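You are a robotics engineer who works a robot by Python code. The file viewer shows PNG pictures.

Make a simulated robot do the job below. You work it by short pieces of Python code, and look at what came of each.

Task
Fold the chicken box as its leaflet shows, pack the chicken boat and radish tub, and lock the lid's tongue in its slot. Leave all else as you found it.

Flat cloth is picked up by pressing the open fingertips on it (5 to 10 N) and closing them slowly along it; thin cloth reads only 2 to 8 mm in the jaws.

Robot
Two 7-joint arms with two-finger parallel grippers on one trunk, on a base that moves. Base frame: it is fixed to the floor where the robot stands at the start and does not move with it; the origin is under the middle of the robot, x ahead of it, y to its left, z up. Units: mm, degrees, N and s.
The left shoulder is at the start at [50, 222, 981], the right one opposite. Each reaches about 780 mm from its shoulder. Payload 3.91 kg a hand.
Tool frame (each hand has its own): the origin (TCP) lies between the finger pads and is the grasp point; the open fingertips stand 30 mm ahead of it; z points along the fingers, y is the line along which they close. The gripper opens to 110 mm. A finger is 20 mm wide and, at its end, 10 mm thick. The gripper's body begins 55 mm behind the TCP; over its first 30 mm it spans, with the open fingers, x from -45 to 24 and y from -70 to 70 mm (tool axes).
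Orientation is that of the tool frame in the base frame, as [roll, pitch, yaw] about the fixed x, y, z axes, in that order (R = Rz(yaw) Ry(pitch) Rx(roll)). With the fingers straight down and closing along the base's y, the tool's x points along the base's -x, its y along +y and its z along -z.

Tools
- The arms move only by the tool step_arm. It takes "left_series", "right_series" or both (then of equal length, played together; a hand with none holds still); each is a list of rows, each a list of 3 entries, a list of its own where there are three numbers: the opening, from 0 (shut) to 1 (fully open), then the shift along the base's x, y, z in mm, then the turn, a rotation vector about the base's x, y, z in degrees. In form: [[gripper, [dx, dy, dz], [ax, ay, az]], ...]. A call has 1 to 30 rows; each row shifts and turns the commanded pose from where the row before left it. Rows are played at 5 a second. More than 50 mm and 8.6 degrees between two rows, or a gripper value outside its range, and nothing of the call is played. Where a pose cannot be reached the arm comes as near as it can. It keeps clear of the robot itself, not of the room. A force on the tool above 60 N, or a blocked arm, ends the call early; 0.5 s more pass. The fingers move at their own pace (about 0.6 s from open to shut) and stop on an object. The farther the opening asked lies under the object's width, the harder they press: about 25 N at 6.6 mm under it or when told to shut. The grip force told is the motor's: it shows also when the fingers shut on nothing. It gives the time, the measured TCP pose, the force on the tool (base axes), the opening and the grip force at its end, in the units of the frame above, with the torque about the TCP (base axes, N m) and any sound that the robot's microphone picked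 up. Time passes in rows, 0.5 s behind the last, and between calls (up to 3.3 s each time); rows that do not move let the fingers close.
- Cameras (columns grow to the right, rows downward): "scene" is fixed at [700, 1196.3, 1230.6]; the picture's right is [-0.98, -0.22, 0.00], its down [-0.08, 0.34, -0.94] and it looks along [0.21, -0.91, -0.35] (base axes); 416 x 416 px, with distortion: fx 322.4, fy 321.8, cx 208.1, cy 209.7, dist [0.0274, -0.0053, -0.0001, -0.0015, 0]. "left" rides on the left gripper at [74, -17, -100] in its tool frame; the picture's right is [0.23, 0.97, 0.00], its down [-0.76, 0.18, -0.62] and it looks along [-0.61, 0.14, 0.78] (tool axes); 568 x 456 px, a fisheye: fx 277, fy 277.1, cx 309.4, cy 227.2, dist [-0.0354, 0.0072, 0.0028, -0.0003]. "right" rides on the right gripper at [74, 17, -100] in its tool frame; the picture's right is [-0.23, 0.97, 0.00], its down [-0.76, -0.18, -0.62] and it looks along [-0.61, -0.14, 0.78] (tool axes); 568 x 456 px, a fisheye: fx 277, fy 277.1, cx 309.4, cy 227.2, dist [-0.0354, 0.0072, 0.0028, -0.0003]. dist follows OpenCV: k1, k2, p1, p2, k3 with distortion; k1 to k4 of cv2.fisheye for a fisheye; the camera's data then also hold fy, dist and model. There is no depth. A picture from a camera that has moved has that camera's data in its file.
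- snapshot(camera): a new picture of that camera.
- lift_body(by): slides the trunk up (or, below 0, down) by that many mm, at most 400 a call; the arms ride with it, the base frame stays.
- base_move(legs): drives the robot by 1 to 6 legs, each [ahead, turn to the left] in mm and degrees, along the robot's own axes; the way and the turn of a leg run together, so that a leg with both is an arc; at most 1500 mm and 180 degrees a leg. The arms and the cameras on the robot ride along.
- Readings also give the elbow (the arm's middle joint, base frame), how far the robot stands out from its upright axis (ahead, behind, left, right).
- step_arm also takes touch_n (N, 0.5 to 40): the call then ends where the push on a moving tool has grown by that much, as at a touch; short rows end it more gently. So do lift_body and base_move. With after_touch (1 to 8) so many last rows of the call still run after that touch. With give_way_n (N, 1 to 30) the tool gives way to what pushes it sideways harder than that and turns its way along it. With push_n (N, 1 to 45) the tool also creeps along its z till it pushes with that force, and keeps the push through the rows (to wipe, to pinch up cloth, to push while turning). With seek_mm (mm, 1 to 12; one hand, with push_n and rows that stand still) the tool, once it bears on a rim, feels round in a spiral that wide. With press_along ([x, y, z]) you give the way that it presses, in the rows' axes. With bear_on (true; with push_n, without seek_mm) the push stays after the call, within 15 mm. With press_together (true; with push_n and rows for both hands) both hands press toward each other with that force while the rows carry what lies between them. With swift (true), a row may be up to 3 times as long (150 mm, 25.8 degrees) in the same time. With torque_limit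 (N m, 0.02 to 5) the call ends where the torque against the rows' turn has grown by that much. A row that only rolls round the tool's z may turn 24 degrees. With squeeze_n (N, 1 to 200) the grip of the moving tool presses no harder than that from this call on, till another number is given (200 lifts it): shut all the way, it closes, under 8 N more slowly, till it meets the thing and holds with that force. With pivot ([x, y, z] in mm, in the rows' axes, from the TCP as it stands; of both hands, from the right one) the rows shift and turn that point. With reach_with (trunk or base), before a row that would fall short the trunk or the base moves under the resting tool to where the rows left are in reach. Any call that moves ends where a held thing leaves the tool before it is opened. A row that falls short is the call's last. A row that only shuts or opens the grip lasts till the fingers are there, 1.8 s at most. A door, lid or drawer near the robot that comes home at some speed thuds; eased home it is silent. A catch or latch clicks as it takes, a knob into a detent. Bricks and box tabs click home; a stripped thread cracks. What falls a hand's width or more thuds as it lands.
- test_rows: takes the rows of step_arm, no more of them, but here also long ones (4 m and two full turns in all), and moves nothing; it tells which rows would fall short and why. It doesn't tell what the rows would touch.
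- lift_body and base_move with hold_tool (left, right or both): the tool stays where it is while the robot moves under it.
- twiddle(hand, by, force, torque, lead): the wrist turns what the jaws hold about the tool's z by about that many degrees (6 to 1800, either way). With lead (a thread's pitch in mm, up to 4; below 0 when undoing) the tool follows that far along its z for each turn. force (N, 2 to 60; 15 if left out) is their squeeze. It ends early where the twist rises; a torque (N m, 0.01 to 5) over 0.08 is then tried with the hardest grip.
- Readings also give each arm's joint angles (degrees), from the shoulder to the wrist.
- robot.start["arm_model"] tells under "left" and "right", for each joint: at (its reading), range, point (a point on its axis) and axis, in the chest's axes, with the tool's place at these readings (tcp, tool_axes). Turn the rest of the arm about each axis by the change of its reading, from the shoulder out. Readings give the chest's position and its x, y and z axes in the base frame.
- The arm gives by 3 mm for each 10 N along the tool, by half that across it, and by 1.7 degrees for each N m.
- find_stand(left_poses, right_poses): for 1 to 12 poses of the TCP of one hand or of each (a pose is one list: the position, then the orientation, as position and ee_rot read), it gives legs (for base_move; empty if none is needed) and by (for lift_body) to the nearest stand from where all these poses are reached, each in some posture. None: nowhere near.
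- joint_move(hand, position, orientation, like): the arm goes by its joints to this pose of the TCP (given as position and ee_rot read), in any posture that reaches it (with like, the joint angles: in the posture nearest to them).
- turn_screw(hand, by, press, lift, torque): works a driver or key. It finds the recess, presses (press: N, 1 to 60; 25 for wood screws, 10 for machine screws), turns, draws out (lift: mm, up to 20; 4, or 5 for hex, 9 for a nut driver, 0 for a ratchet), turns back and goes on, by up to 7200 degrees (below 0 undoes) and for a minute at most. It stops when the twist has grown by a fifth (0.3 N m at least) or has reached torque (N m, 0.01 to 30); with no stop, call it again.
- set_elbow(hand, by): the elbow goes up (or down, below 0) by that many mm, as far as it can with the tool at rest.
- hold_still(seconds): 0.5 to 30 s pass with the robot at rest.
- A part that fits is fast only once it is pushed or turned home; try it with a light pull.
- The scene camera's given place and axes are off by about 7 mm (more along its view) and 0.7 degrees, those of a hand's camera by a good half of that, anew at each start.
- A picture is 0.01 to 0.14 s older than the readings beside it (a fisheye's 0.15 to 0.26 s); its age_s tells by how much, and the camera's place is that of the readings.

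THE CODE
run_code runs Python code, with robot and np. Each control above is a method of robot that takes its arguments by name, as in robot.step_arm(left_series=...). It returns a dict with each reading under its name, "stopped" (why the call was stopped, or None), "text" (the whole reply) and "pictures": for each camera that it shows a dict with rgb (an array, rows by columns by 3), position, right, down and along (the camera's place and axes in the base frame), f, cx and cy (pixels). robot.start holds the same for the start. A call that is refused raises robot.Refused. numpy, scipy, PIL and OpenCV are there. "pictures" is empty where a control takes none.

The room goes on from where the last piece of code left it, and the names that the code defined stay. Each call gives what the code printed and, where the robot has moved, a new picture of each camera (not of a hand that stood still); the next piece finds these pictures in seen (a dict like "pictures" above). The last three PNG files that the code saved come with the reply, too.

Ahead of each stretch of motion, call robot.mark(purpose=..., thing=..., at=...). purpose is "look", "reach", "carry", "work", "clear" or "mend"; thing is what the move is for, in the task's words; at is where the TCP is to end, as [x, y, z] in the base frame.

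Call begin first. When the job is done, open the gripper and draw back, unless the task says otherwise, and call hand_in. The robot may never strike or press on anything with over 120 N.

Request:
begin()

```text
The code runs in /workdir/runs/start0.
clock: 0.0
left_position: [520.1, 244.3, 950.6]
left_ee_rot: [180.0, 0.0, 180.0]
left_force: [0.3, -0.3, 0.4]
left_torque: [-0.02, 0.0, -0.02]
left_grip_width: 110.1
left_gripper_force: 0.1
left_joint angles: [97.0, 36.1, -69.5, 72.0, 87.8, -115.2, 36.5]
left_elbow: [298.4, 382.8, 1018.9]
right_position: [351.3, -199.2, 966.1]
right_ee_rot: [179.9, -0.1, -179.9]
right_force: [-0.3, 0.0, 0.3]
right_torque: [0.01, 0.0, 0.01]
right_grip_width: 109.9
right_gripper_force: 0.1
right_joint angles: [100.4, 49.9, -66.0, 115.1, -68.7, 115.2, -108.5]
right_elbow: [251.0, -434.8, 1028.8]
trunk travel left (down, up): [-223.0, 259.0]
robot x, y, heading: [-0.6, 0.2, -0.0]
stands out: [568.0, 293.0, 453.0, 506.0]
chest position: [0.3, -0.4, 981.7]
chest axes: [[1.0, 0.0, 0.0], [0.0, 1.0, 0.0], [0.0, 0.0, 1.0]]
at 0 s; pictures: scene, right, left
```

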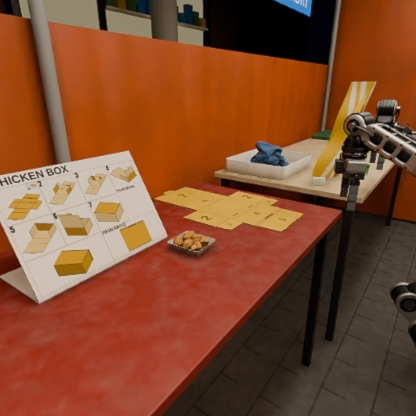

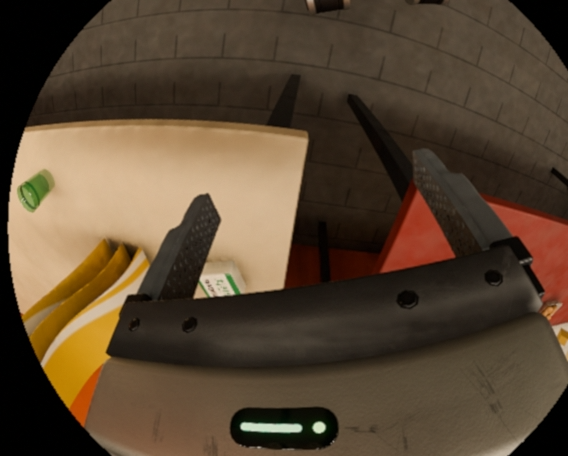

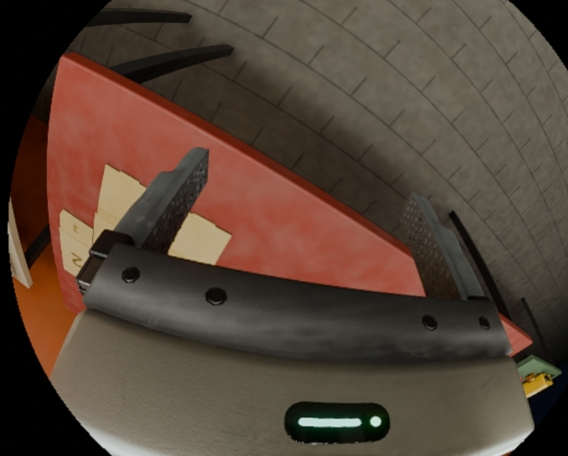

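```python
from PIL import Image
import cv2
print(robot.start.keys())
for k,v in robot.start['pictures'].items():
    print(k, {a:(b if a!='rgb' else b.shape) for a,b in v.items()})
print(robot.start['arm_model'])
sc=robot.start['pictures']['scene']['rgb']
Image.fromarray(sc).resize((1248,1248),Image.LANCZOS).save('s0.png')
Image.fromarray(sc[140:310,0:180]).resize((1260,1190),Image.LANCZOS).save('s1.png')
Image.fromarray(sc[165:270,145:315]).resize((1360,840),Image.LANCZOS).save('s2.png')
```

```text
dict_keys(['stopped', 'text', 'clock', 'left_position', 'left_ee_rot', 'left_force', 'left_torque', 'left_grip_width', 'left_gripper_force', 'left_joint angles', 'left_elbow', 'right_position', 'right_ee_rot', 'right_force', 'right_torque', 'right_grip_width', 'right_gripper_force', 'right_joint angles', 'right_elbow', 'trunk travel left (down, up)', 'robot x, y, heading', 'stands out', 'chest position', 'chest axes', 'pictures', 'arm_model'])
scene {'position': array([ 700. , 1196.3, 1230.6]), 'right': array([-0.9755, -0.22  ,  0.    ]), 'down': array([-0.0776,  0.344 , -0.9358]), 'along': array([ 0.2059, -0.9128, -0.3526]), 'f': 322.4, 'cx': 208.1, 'cy': 209.7, 'fy': 321.8, 'dist': array([ 0.0274, -0.0053, -0.0001, -0.0015,  0.    ]), 'model': 'radial', 'age_s': 0.095, 'rgb': (416, 416, 3)}
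right {'position': array([ 276.9, -182. , 1066.5]), 'right': array([0.2267, 0.9739, 0.0023]), 'down': array([ 0.7622, -0.1789,  0.6222]), 'along': array([ 0.6064, -0.1393, -0.7829]), 'f': 277.0, 'cx': 309.4, 'cy': 227.2, 'fy': 277.1, 'dist': array([-0.0354,  0.0072,  0.0028, -0.0003]), 'model': 'fisheye', 'age_s': 0.205, 'rgb': (456, 568, 3)}
left {'position': array([ 446.2,  227.2, 1050.7]), 'right': array([-2.264e-01,  9.741e-01,  8.000e-04]), 'down': array([0.7622, 0.1766, 0.6228]), 'along': array([ 0.6065,  0.1417, -0.7824]), 'f': 277.0, 'cx': 309.4, 'cy': 227.2, 'fy': 277.1, 'dist': array([-0.0354,  0.0072,  0.0028, -0.0003]), 'model': 'fisheye', 'age_s': 0.167, 'rgb': (456, 568, 3)}
{'left': {'at': [96.97, 36.12, -69.47, 72.04, 87.82, -115.17, 36.48], 'range': [[-66.0, 170.0], [-23.0, 147.0], [-147.0, 147.0], [2.0, 144.0], [-164.0, 164.0], [-115.0, 115.0], [-172.0, 172.0]], 'point': [[50.0, 157.8, 0.0], [50.0, 222.2, 0.0], [121.6, 274.9, 8.7], [298.7, 382.5, 37.5], [378.0, 348.9, 75.9], [520.5, 243.5, 159.2], [520.5, 243.5, 104.2]], 'axis': [[0.0, -1.0, 0.0], [-0.1213, 0.0, 0.9926], [-0.8018, -0.5895, -0.098], [0.3188, -0.2832, -0.9045], [-0.7281, 0.5379, -0.425], [-0.5943, -0.8042, 0.0003], [0.0004, 0.0, 1.0]], 'slides': [False, False, False, False, False, False, False], 'tcp': [520.5, 243.5, -30.8], 'tool_axes': [[-1.0, -0.0004, 0.0004], [-0.0004, 1.0, 0.0], [-0.0004, 0.0, -1.0]]}, 'right': {'at': [100.41, 49.86, -66.05, 115.06, -68.71, 115.16, -108.52], 'range': [[-66.0, 170.0], [-23.0, 147.0], [-147.0, 147.0], [2.0, 144.0], [-164.0, 164.0], [-115.0, 115.0], [-172.0, 172.0]], 'point': [[50.0, -157.8, 0.0], [50.0, -222.2, 0.0], [106.6, -290.5, 10.4], [251.0, -438.0, 45.2], [294.1, -367.8, 91.1], [350.4, -199.9, 174.6], [350.4, -199.8, 119.6]], 'axis': [[0.0, -1.0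, 0.0], [0.1806, 0.0, -0.9835], [0.6341, -0.7645, 0.1165], [-0.4704, -0.2617, 0.8428], [0.2874, 0.8575, 0.4267], [-0.9482, 0.3177, 0.0003], [0.0002, 0.0017, -1.0]], 'slides': [False, False, False, False, False, False, False], 'tcp': [350.5, -199.5, -15.4], 'tool_axes': [[-1.0, 0.0001, -0.0002], [0.0001, 1.0, 0.0017], [0.0002, 0.0017, -1.0]]}}
at 0 s; pictures: s0.png, s1.png, s2.png
```

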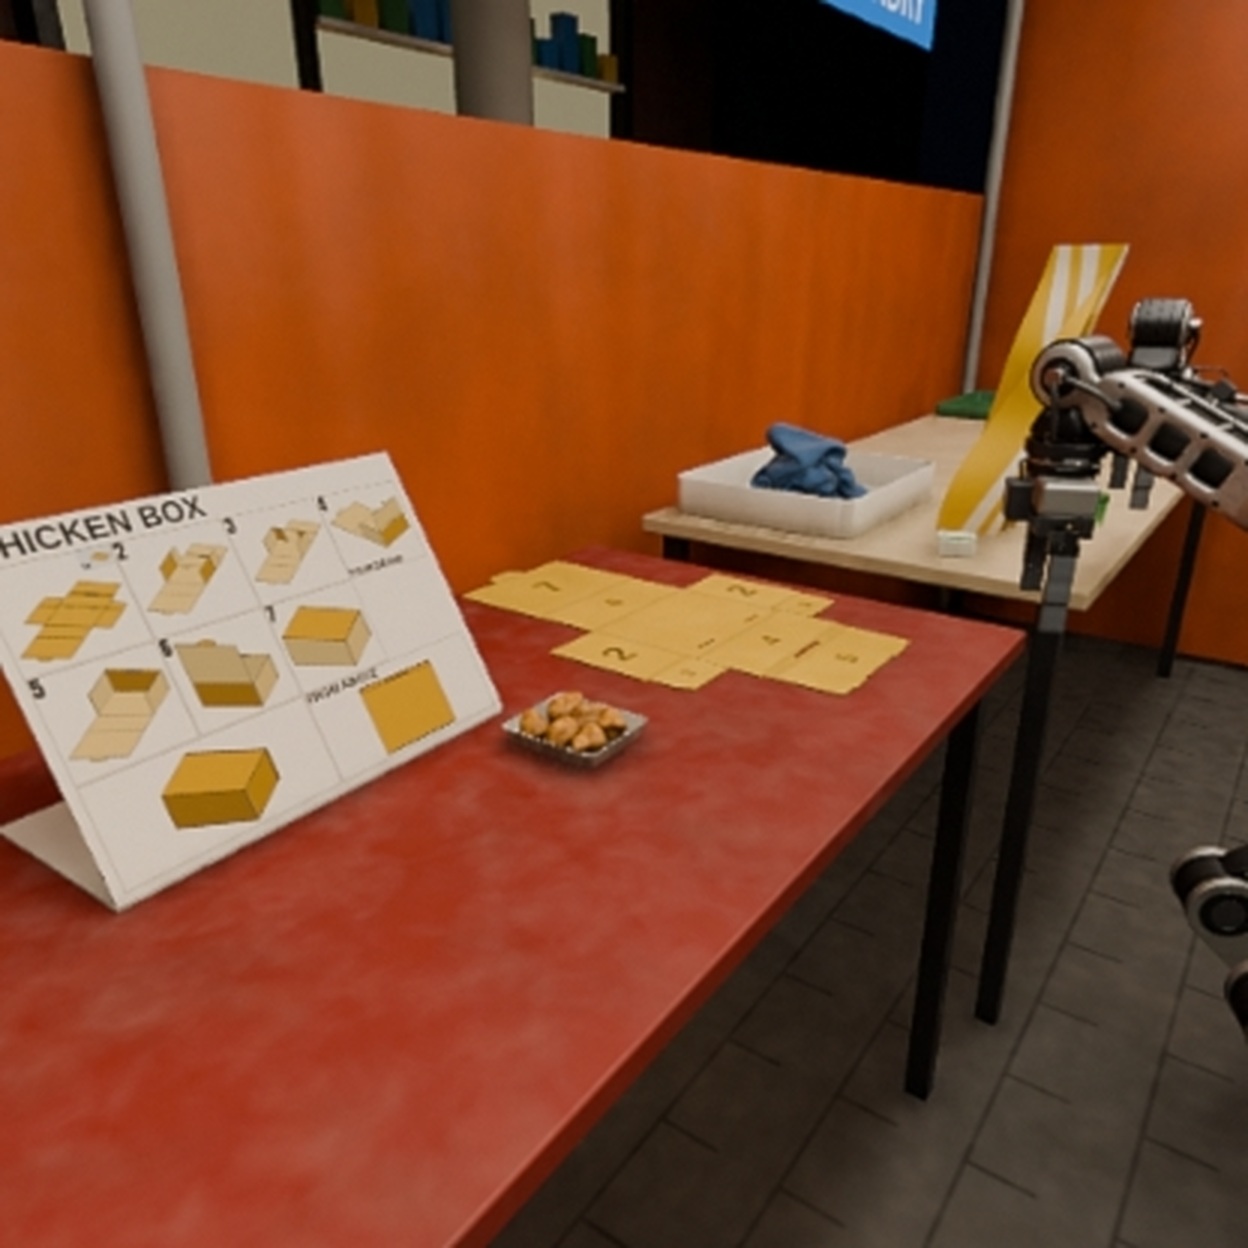

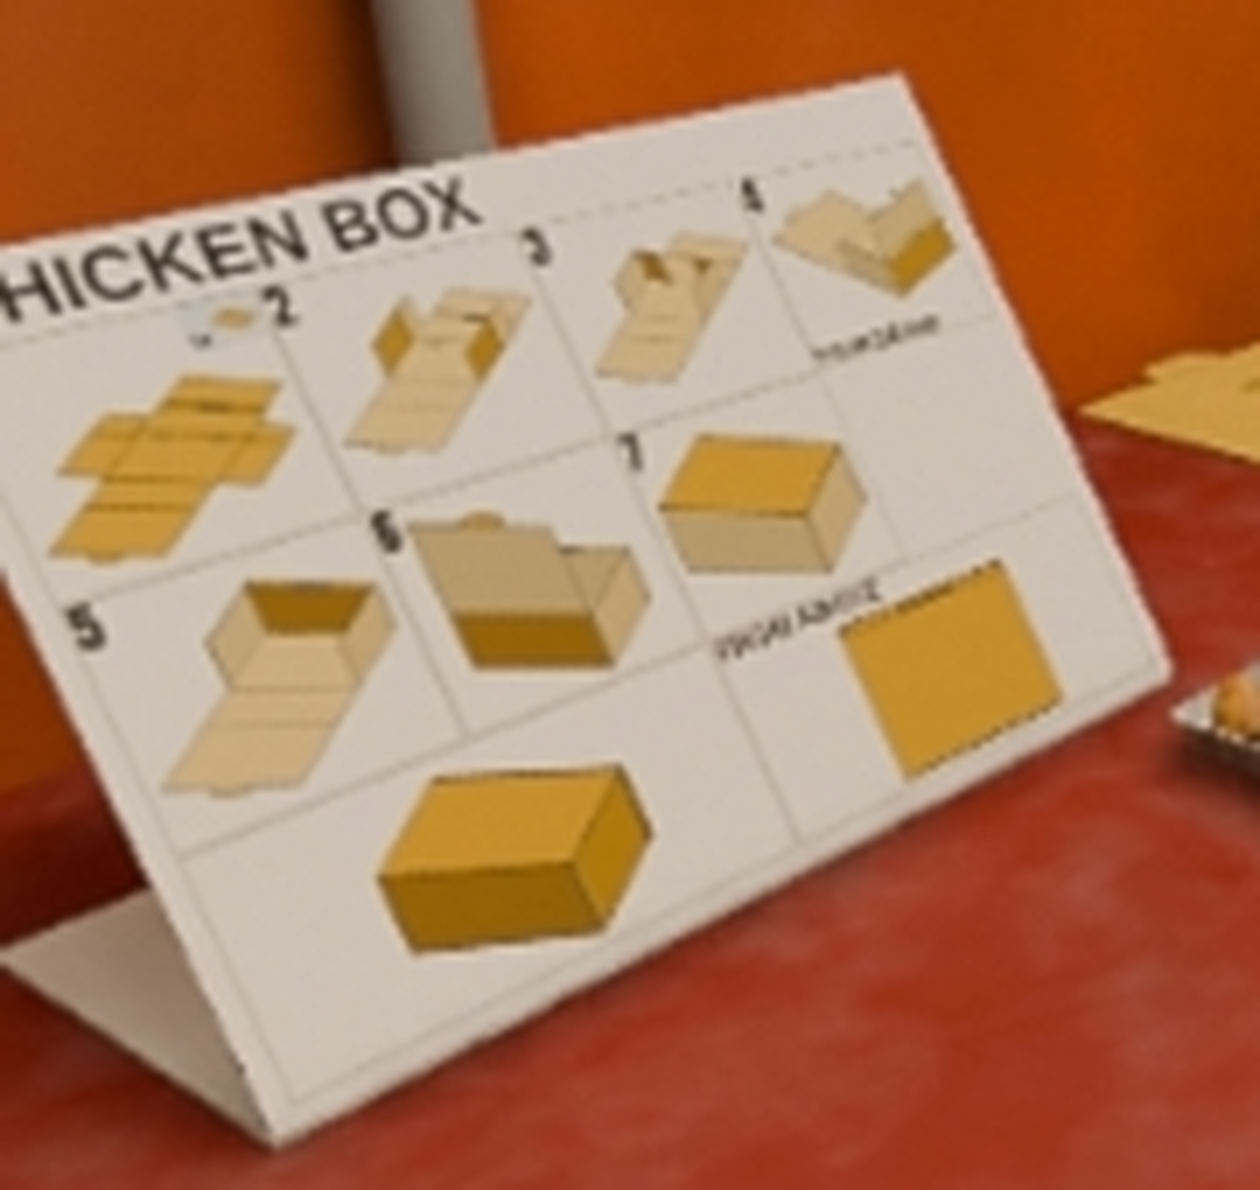

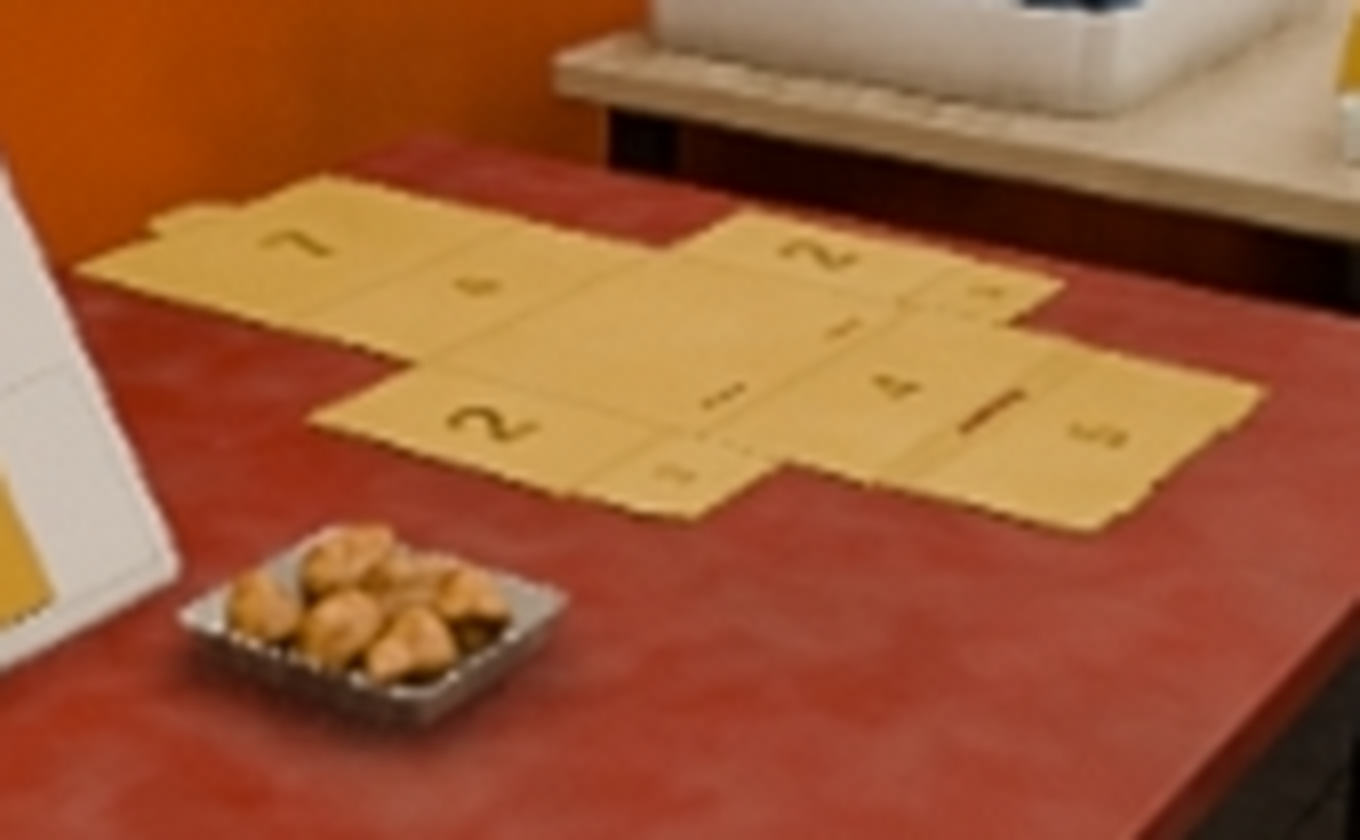

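```python
from scipy.spatial.transform import Rotation as Rot
from scipy.optimize import least_squares
from PIL import ImageDraw
def Kof(c): return np.array([[c['f'],0,c['cx']],[0,c['fy'],c['cy']],[0,0,1.]])
def Rof(c): return np.stack([c['right'],c['down'],c['along']],1)
def ray(c,uv):
    p=np.array(uv,float).reshape(-1,1,2)
    if c['model']=='fisheye':
        x=(p[:,0,0]-c['cx'])/c['f']; y=(p[:,0,1]-c['cy'])/c['fy']
        td=np.hypot(x,y); th=td.copy(); k=c['dist']
        for _ in range(20):
            th=td/(1+k[0]*th**2+k[1]*th**4+k[2]*th**6+k[3]*th**8)
        s=np.sin(th)/np.maximum(td,1e-9)
        d=np.stack([x*s,y*s,np.cos(th)],1)
    else:
        n=cv2.undistortPoints(p,Kof(c),np.array(c['dist']))[:,0]
        d=np.c_[n,np.ones(len(n))]
    d=d@Rof(c).T
    return d/np.linalg.norm(d,axis=1,keepdims=True)
def proj(c,P):
    P=np.array(P,float).reshape(-1,3)
    q=(P-c['position'])@Rof(c)
    if c['model']=='fisheye':
        r=np.hypot(q[:,0],q[:,1]); th=np.arctan2(r,q[:,2]); k=c['dist']
        td=th*(1+k[0]*th**2+k[1]*th**4+k[2]*th**6+k[3]*th**8)
        s=td/np.maximum(r,1e-9)
        return np.c_[c['f']*q[:,0]*s+c['cx'],c['fy']*q[:,1]*s+c['cy']]
    x=q[:,0]/q[:,2]; y=q[:,1]/q[:,2]; k=c['dist']; r2=x*x+y*y
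    m=1+k[0]*r2+k[1]*r2*r2+k[4]*r2**3
    xd=x*m+2*k[2]*x*y+k[3]*(r2+2*x*x); yd=y*m+k[2]*(r2+2*y*y)+2*k[3]*x*y
    return np.c_[c['f']*xd+c['cx'],c['fy']*yd+c['cy']]
def onz(c,uv,z):
    d=ray(c,uv); t=(z-c['position'][2])/d[:,2]
    return c['position']+d*t[:,None]
def tri(obs):
    A=np.zeros((3,3)); b=np.zeros(3); L=[]
    for c,uv in obs:
        d=ray(c,uv)[0]; M=np.eye(3)-np.outer(d,d); A+=M; b+=M@c['position']; L.append((M,c['position']))
    p=np.linalg.solve(A,b)
    return p,[round(float(np.linalg.norm(M@(p-o))),1) for M,o in L]
def avg(cam,n=6):
    ims=[];c=None
    for i in range(n):
        r=robot.snapshot(camera=cam); c=dict(r['pictures'][cam]); ims.append(c['rgb'].astype(float))
    c['rgb']=np.mean(ims,0).round().astype(np.uint8); return c
def crop(c,box,s,name,grid=True,pts=None):
    x0,y0,x1,y1=box
    im=Image.fromarray(c['rgb'][y0:y1,x0:x1]).resize((int((x1-x0)*s),int((y1-y0)*s)),Image.BICUBIC)
    d=ImageDraw.Draw(im)
    if grid:
        st=10 if s>=5 else (20 if s>=3 else 50)
        for x in range((x0//st+1)*st,x1,st):
            X=(x-x0+.5)*s; d.line([X,0,X,8],fill=(0,255,255)); d.text((X+2,8),str(x),fill=(0,255,255))
        for y in range((y0//st+1)*st,y1,st):
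            Y=(y-y0+.5)*s; d.line([0,Y,8,Y],fill=(0,255,255)); d.text((10,Y-4),str(y),fill=(0,255,255))
    if pts is not None:
        for u,v in pts:
            X=(u-x0+.5)*s;Y=(v-y0+.5)*s; d.ellipse([X-2,Y-2,X+2,Y+2],outline=(0,0,255))
    im.save(name); return im
np.set_printoptions(precision=1,suppress=True)
S0=avg('scene',10); L0=avg('left',6); R0=avg('right',6)
r=robot.snapshot(camera='scene'); print(r['text'])
crop(L0,(30,30,330,330),4,'a.png')
crop(R0,(150,100,450,330),4,'b.png')
crop(S0,(200,130,400,260),6,'c.png')
```

```text
taken
at 0 s; pictures: a.png, b.png, c.png
```

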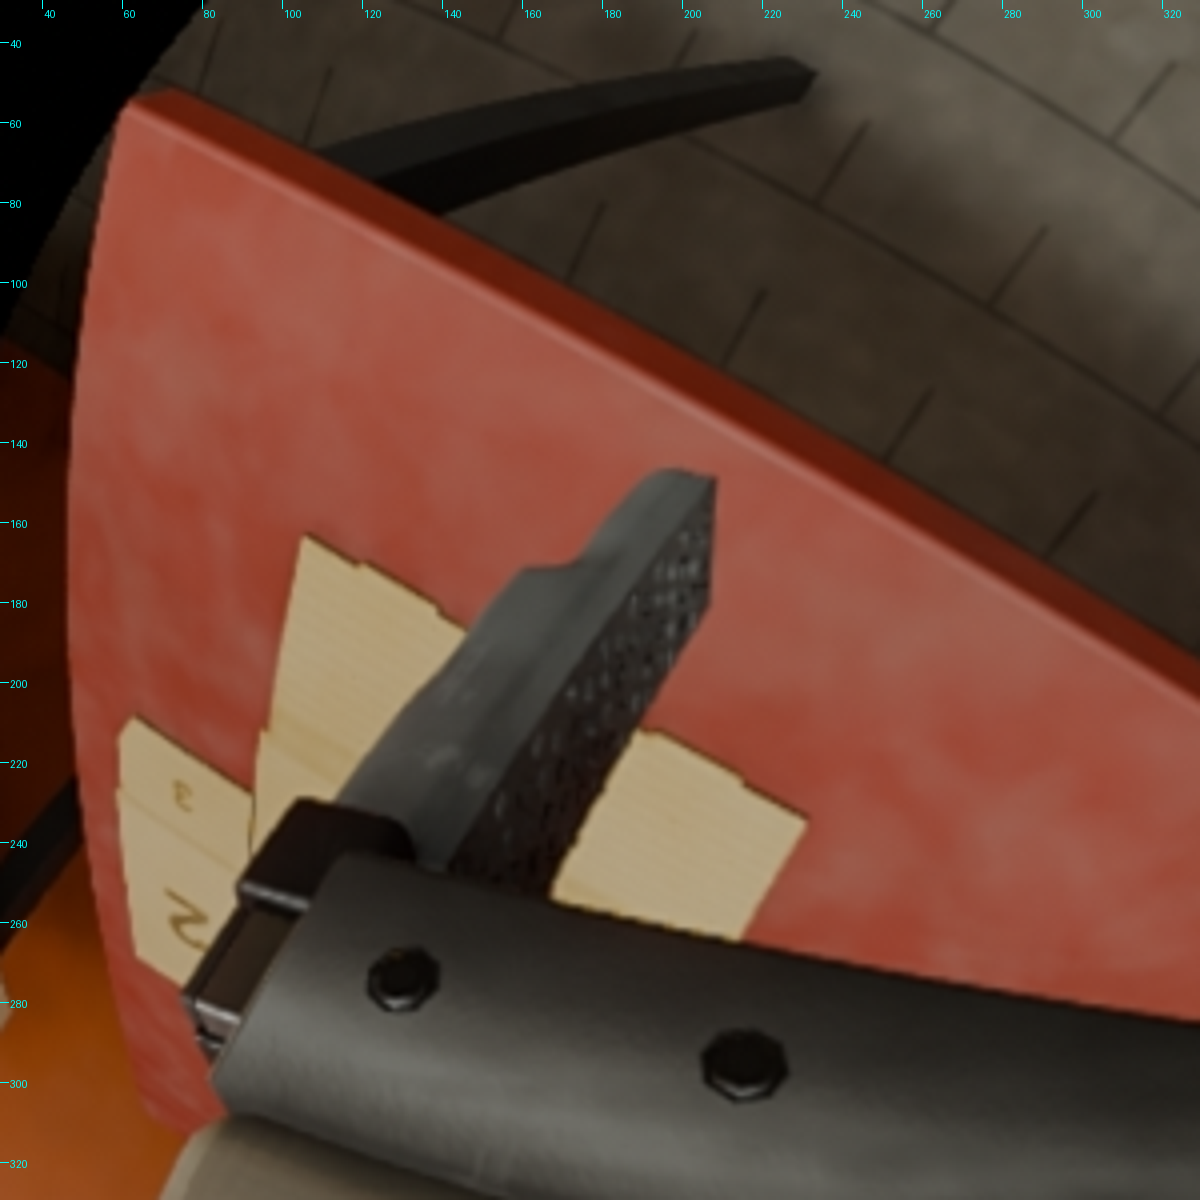

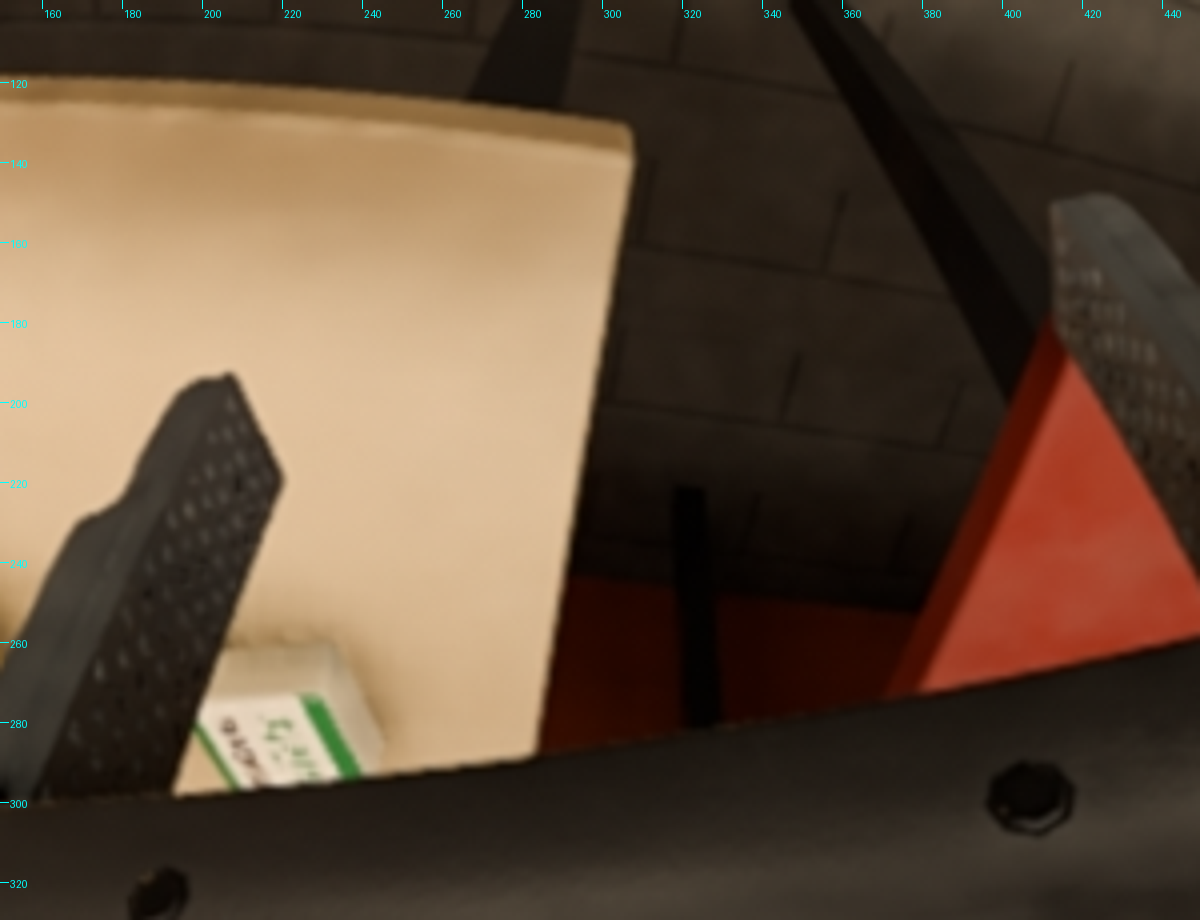

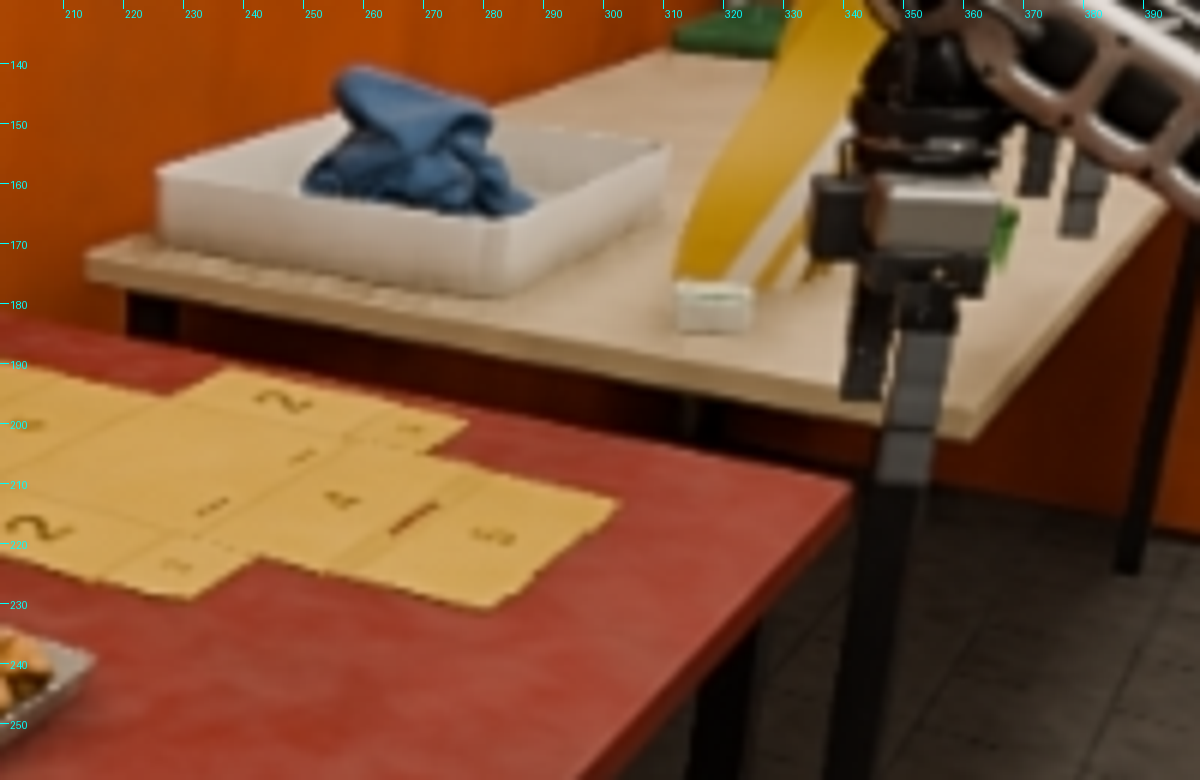

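```python
def cp(box,s,X,Y): return (box[0]+X/s-.5, box[1]+Y/s-.5)
a=lambda X,Y: cp((30,30),4,X,Y); b=lambda X,Y: cp((150,100),4,X,Y); c_=lambda X,Y: cp((200,130),6,X,Y)
print('table corner',tri([(L0,a(126,103)),(S0,c_(852,484))]))
print('5 right corner',tri([(L0,a(304,535)),(S0,c_(623,499))]))
print('5 left corner',tri([(L0,a(810,822)),(S0,c_(490,608))]))
print('ear corner',tri([(L0,a(133,715)),(S0,c_(469,423))]))
print('wood corner',tri([(R0,b(635,157)),(S0,c_(972,414))]))
print('tub',tri([(R0,b(318,694)),(S0,c_(752,292))]))
def ortho(c,z,x0,x1,y0,y1,s,name=None,grid=50):
    # picture: up=+x, left=+y
    H=int((x1-x0)*s);W=int((y1-y0)*s)
    X,Y=np.meshgrid(x1-(np.arange(H)+.5)/s,y1-(np.arange(W)+.5)/s,indexing='ij')
    uv=proj(c,np.c_[X.ravel(),Y.ravel(),np.full(X.size,z)]).reshape(H,W,2).astype(np.float32)
    im=Image.fromarray(cv2.remap(c['rgb'],uv[...,0],uv[...,1],cv2.INTER_CUBIC))
    d=ImageDraw.Draw(im)
    if grid:
        for x in range(int(np.ceil(x0/grid))*grid,int(x1),grid):
            d.text((2,(x1-x)*s-5),str(x),fill=(0,255,255))
            for y in range(int(np.ceil(y0/grid))*grid,int(y1),grid):
                u=(y1-y)*s;v=(x1-x)*s
                d.line([u-3,v,u+3,v],fill=(0,255,255));d.line([u,v-3,u,v+3],fill=(0,255,255))
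        for y in range(int(np.ceil(y0/grid))*grid,int(y1),grid): d.text(((y1-y)*s-8,2),str(y),fill=(0,255,255))
    if name: im.save(name)
    return im
```

```text
table corner (array([457.1, -68.5, 787.2]), [5.7, 5.7])
5 right corner (array([601.3,   5.5, 791.8]), [3.3, 3.3])
5 left corner (array([680.7, 182.7, 787.1]), [3.6, 3.6])
ear corner (array([ 697.5, -119.7,  791.6]), [0.9, 0.9])
wood corner (array([ 363.4, -201.7,  799.4]), [8.6, 8.6])
tub (array([ 494.3, -333.4,  843.3]), [2.5, 2.5])
at 0 s; pictures: none, as the robot has not moved
```

```python
ortho(S0,789,300,1300,-500,700,1.0,'a.png',100)
ortho(L0,789,300,1000,-300,600,1.2,'b.png',100)
crop(S0,(0,145,175,305),7,'c.png',grid=False)
```

```text
at 0 s; pictures: a.png, b.png, c.png
```

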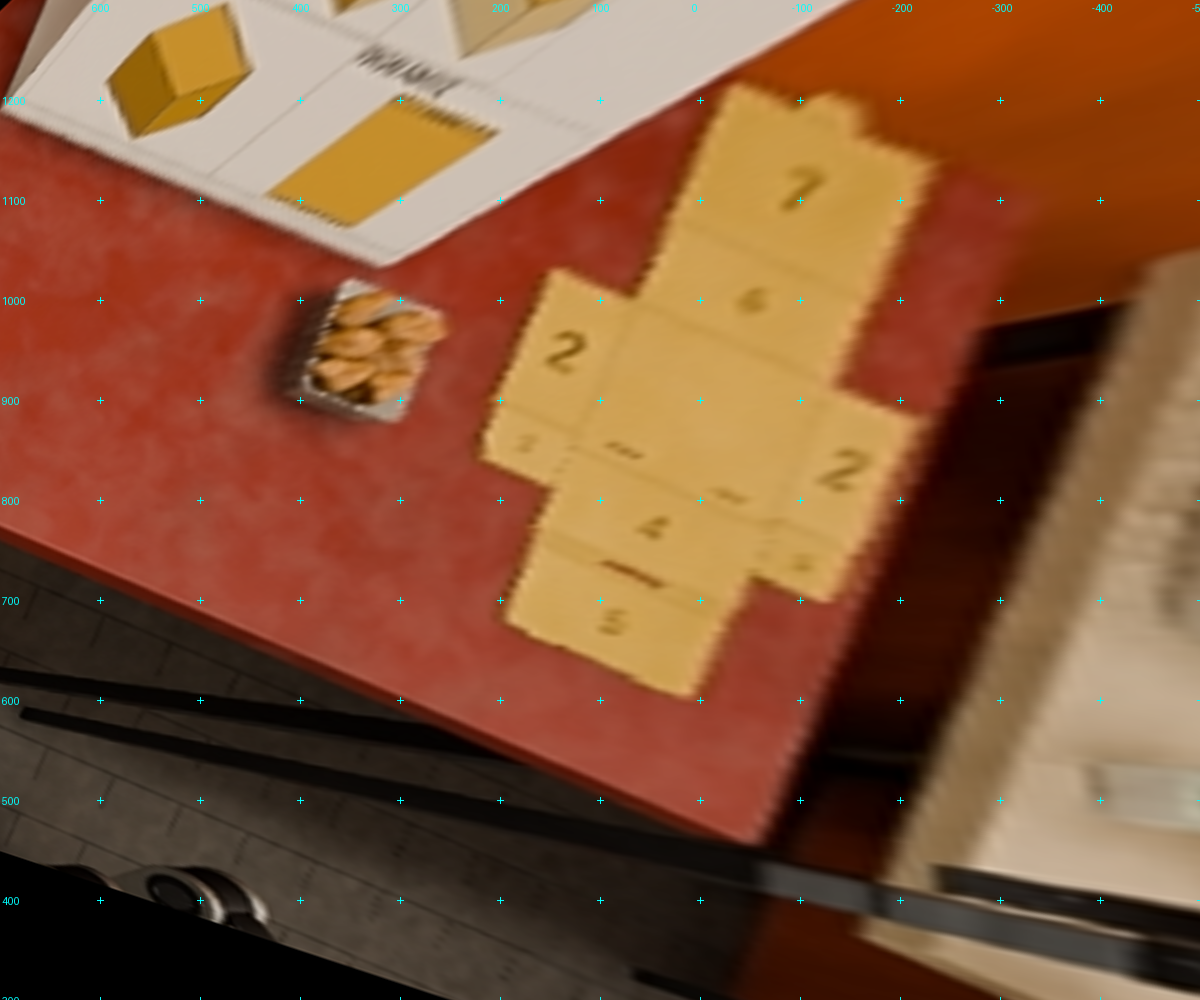

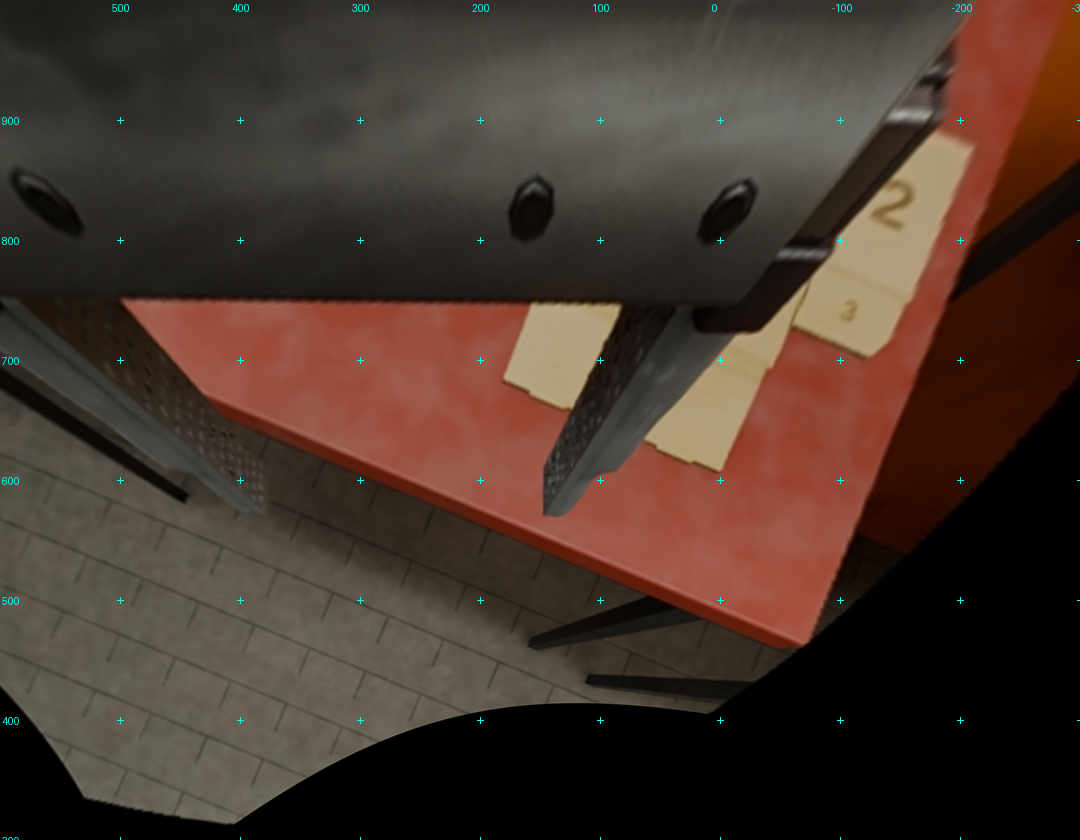

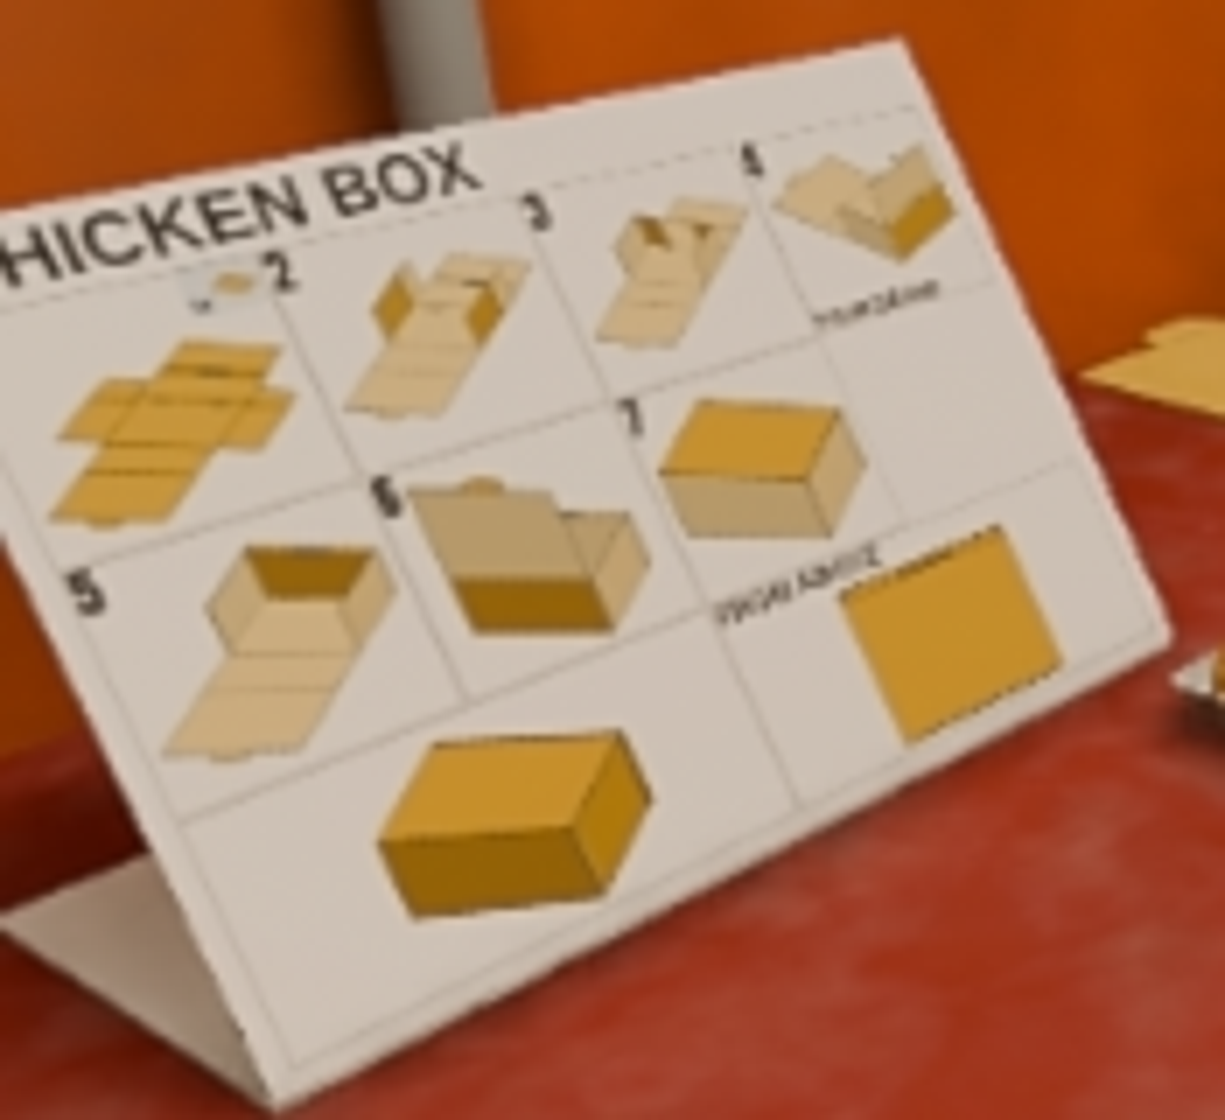

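```python
TH=np.radians(-22.5)
RT=Rot.from_euler('z',TH).as_matrix()   # table axes -> base
def T2B(p): return np.array(p,float)@RT.T
def B2T(p): return np.array(p,float)@RT
def camT(c):
    d=dict(c)
    for k in ('position','right','down','along'): d[k]=B2T(c[k])
    return d
ST=camT(S0)
ortho(ST,789,400,1250,50,800,1.5,'a.png',50)
# knee
for y in (0,60,120):
    d=ray(S0,(391,295))[0]; t=(y-S0['position'][1])/d[1]; print('knee front',S0['position']+d*t)
# legs' feet
print('red leg foot',onz(ST,[(307,365)],0),onz(camT(L0),[a(815,73),a(790,57),a(800,100)],0))
print('wood leg foot',onz(ST,[(330,340)],0))
print('wood corner',B2T([363,-202,799]),'tub',B2T([494,-333,843]))
print('wall foot',onz(camT(R0),[b(575,578),b(900,612)],0))
print('base',onz(R0,[(310,12),(345,10),(420,3)],50))
ortho(camT(R0),795,300,900,-700,300,1.2,'b.png',50)
crop(R0,(0,0,568,456),2,'c.png')
```

```text
knee front [239.8   0.  473.7]
knee front [262.8  60.  511.7]
knee front [285.9 120.  549.6]
red leg foot [[485.3 140.4   0. ]] [[485.2 153.9   0. ]
 [482.8 123.8   0. ]
 [515.  155.7   0. ]]
wood leg foot [[442.9 -87.7   0. ]]
wood corner [412.7 -47.7 799. ] tub [ 583.8 -118.6  843. ]
wall foot [[1284.4   14.2    0. ]
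 [1277.6  457.1    0. ]]
base [[ 158.6 -150.    50. ]
 [ 173.5  -31.3   50. ]
 [ 166.1  248.4   50. ]]
at 0 s; pictures: a.png, b.png, c.png
```

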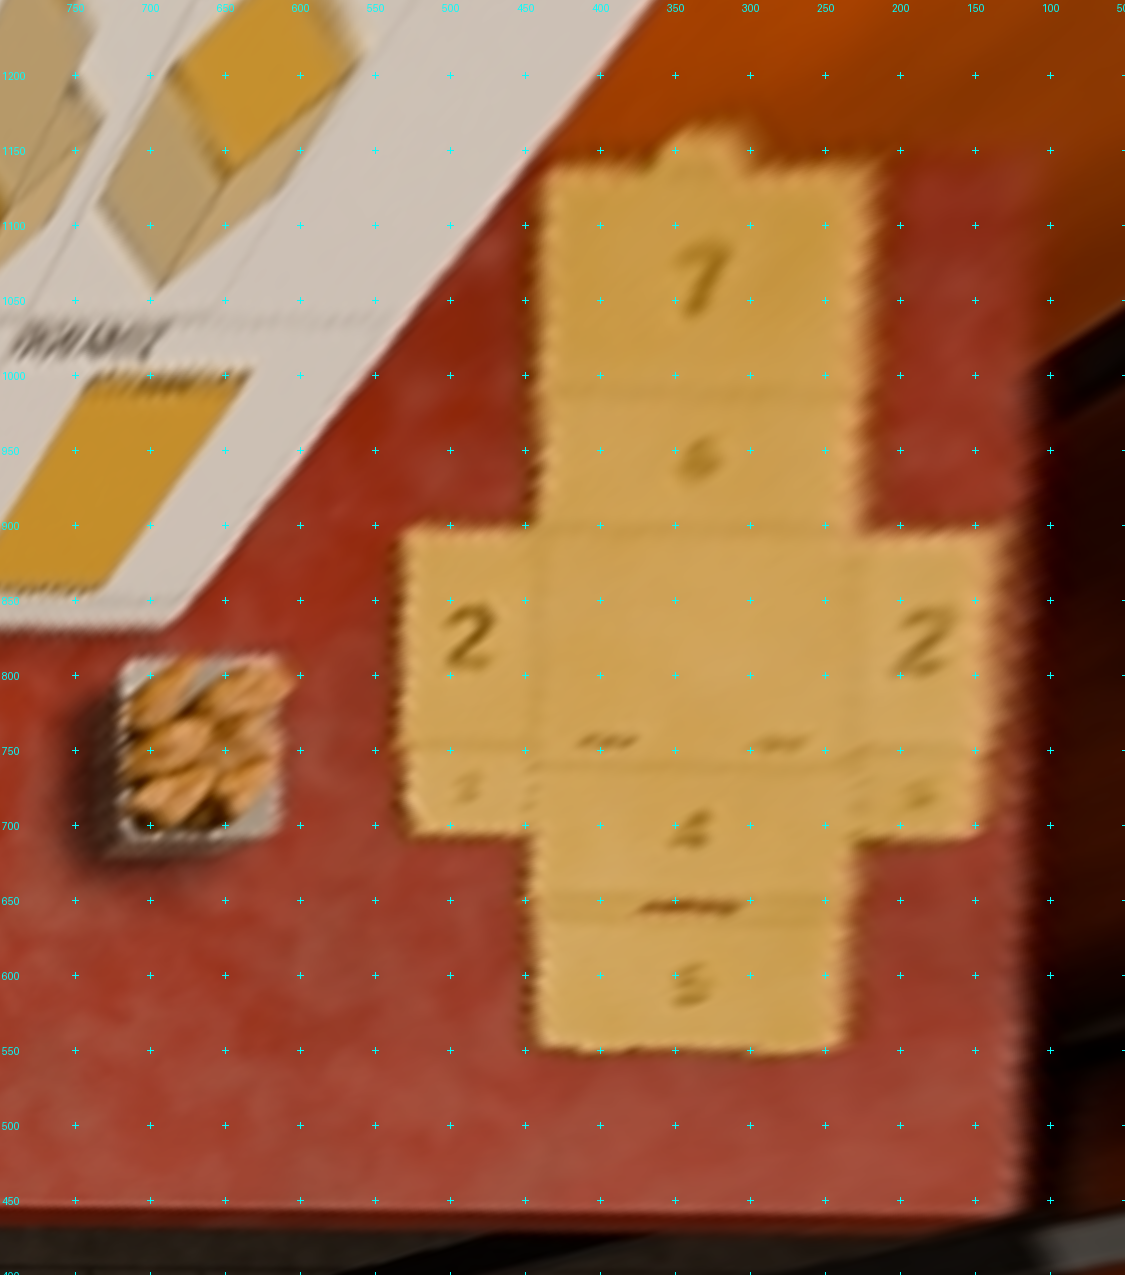

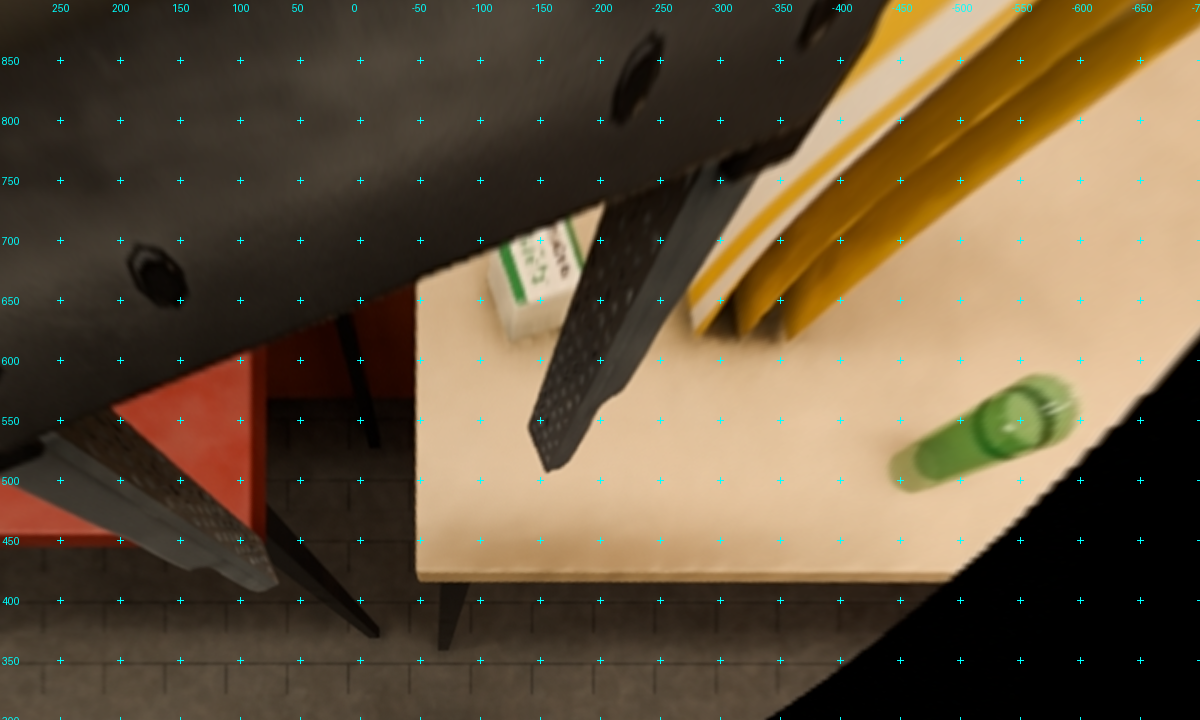

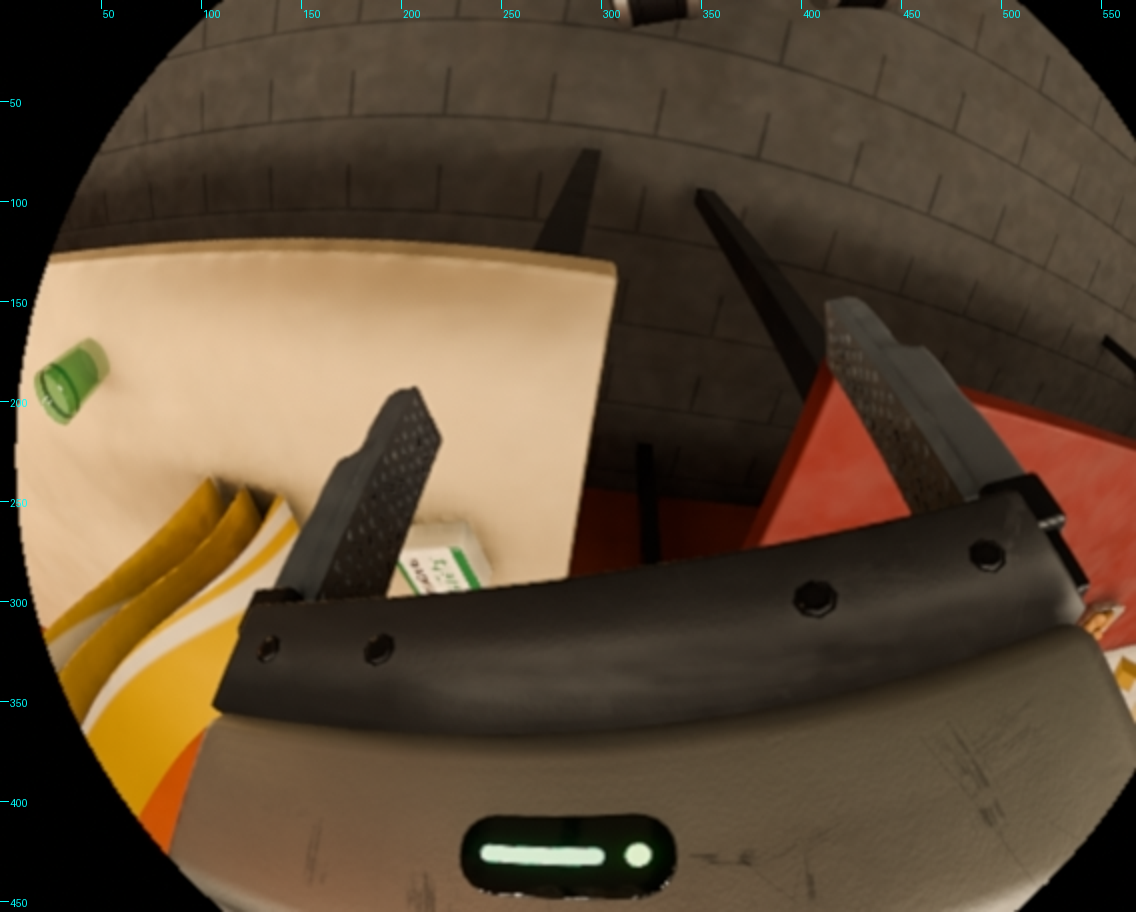

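```python
robot.mark(purpose="reach",thing="chicken box",at=[520,244,1130])
r=robot.lift_body(by=180)
print(r['text'])
S1=avg('scene',4); L1=avg('left',4); R1=avg('right',4)
crop(S1,(266,0,416,416),3,'a.png')
```

```text
clock: 3.0
left_position: [521.8, 244.2, 1128.9]
left_ee_rot: [180.0, -0.1, -179.9]
left_force: [-0.4, -0.3, 0.3]
left_torque: [-0.03, -0.05, 0.03]
left_grip_width: 110.1
left_gripper_force: 0.0
left_joint angles: [96.9, 36.3, -69.6, 72.2, 87.9, -115.0, 36.6]
left_elbow: [295.2, 383.4, 1202.1]
right_position: [351.0, -199.5, 1144.8]
right_ee_rot: [179.9, -0.1, -179.9]
right_force: [-0.4, -0.7, 0.3]
right_torque: [0.0, 0.0, 0.03]
right_grip_width: 109.9
right_gripper_force: 0.1
right_joint angles: [100.2, 49.9, -66.0, 115.1, -68.8, 115.1, -108.5]
right_elbow: [251.8, -439.4, 1203.2]
trunk travel left (down, up): [-403.0, 79.0]
robot x, y, heading: [-0.6, 0.2, -0.0]
stands out: [568.0, 293.0, 454.0, 506.0]
chest position: [-0.1, 0.9, 1161.4]
chest axes: [[1.0, 0.0, -0.0001], [0.0, 1.0, 0.0], [0.0001, 0.0, 1.0]]
at 3 s; pictures: scene, right, left, a.png
```

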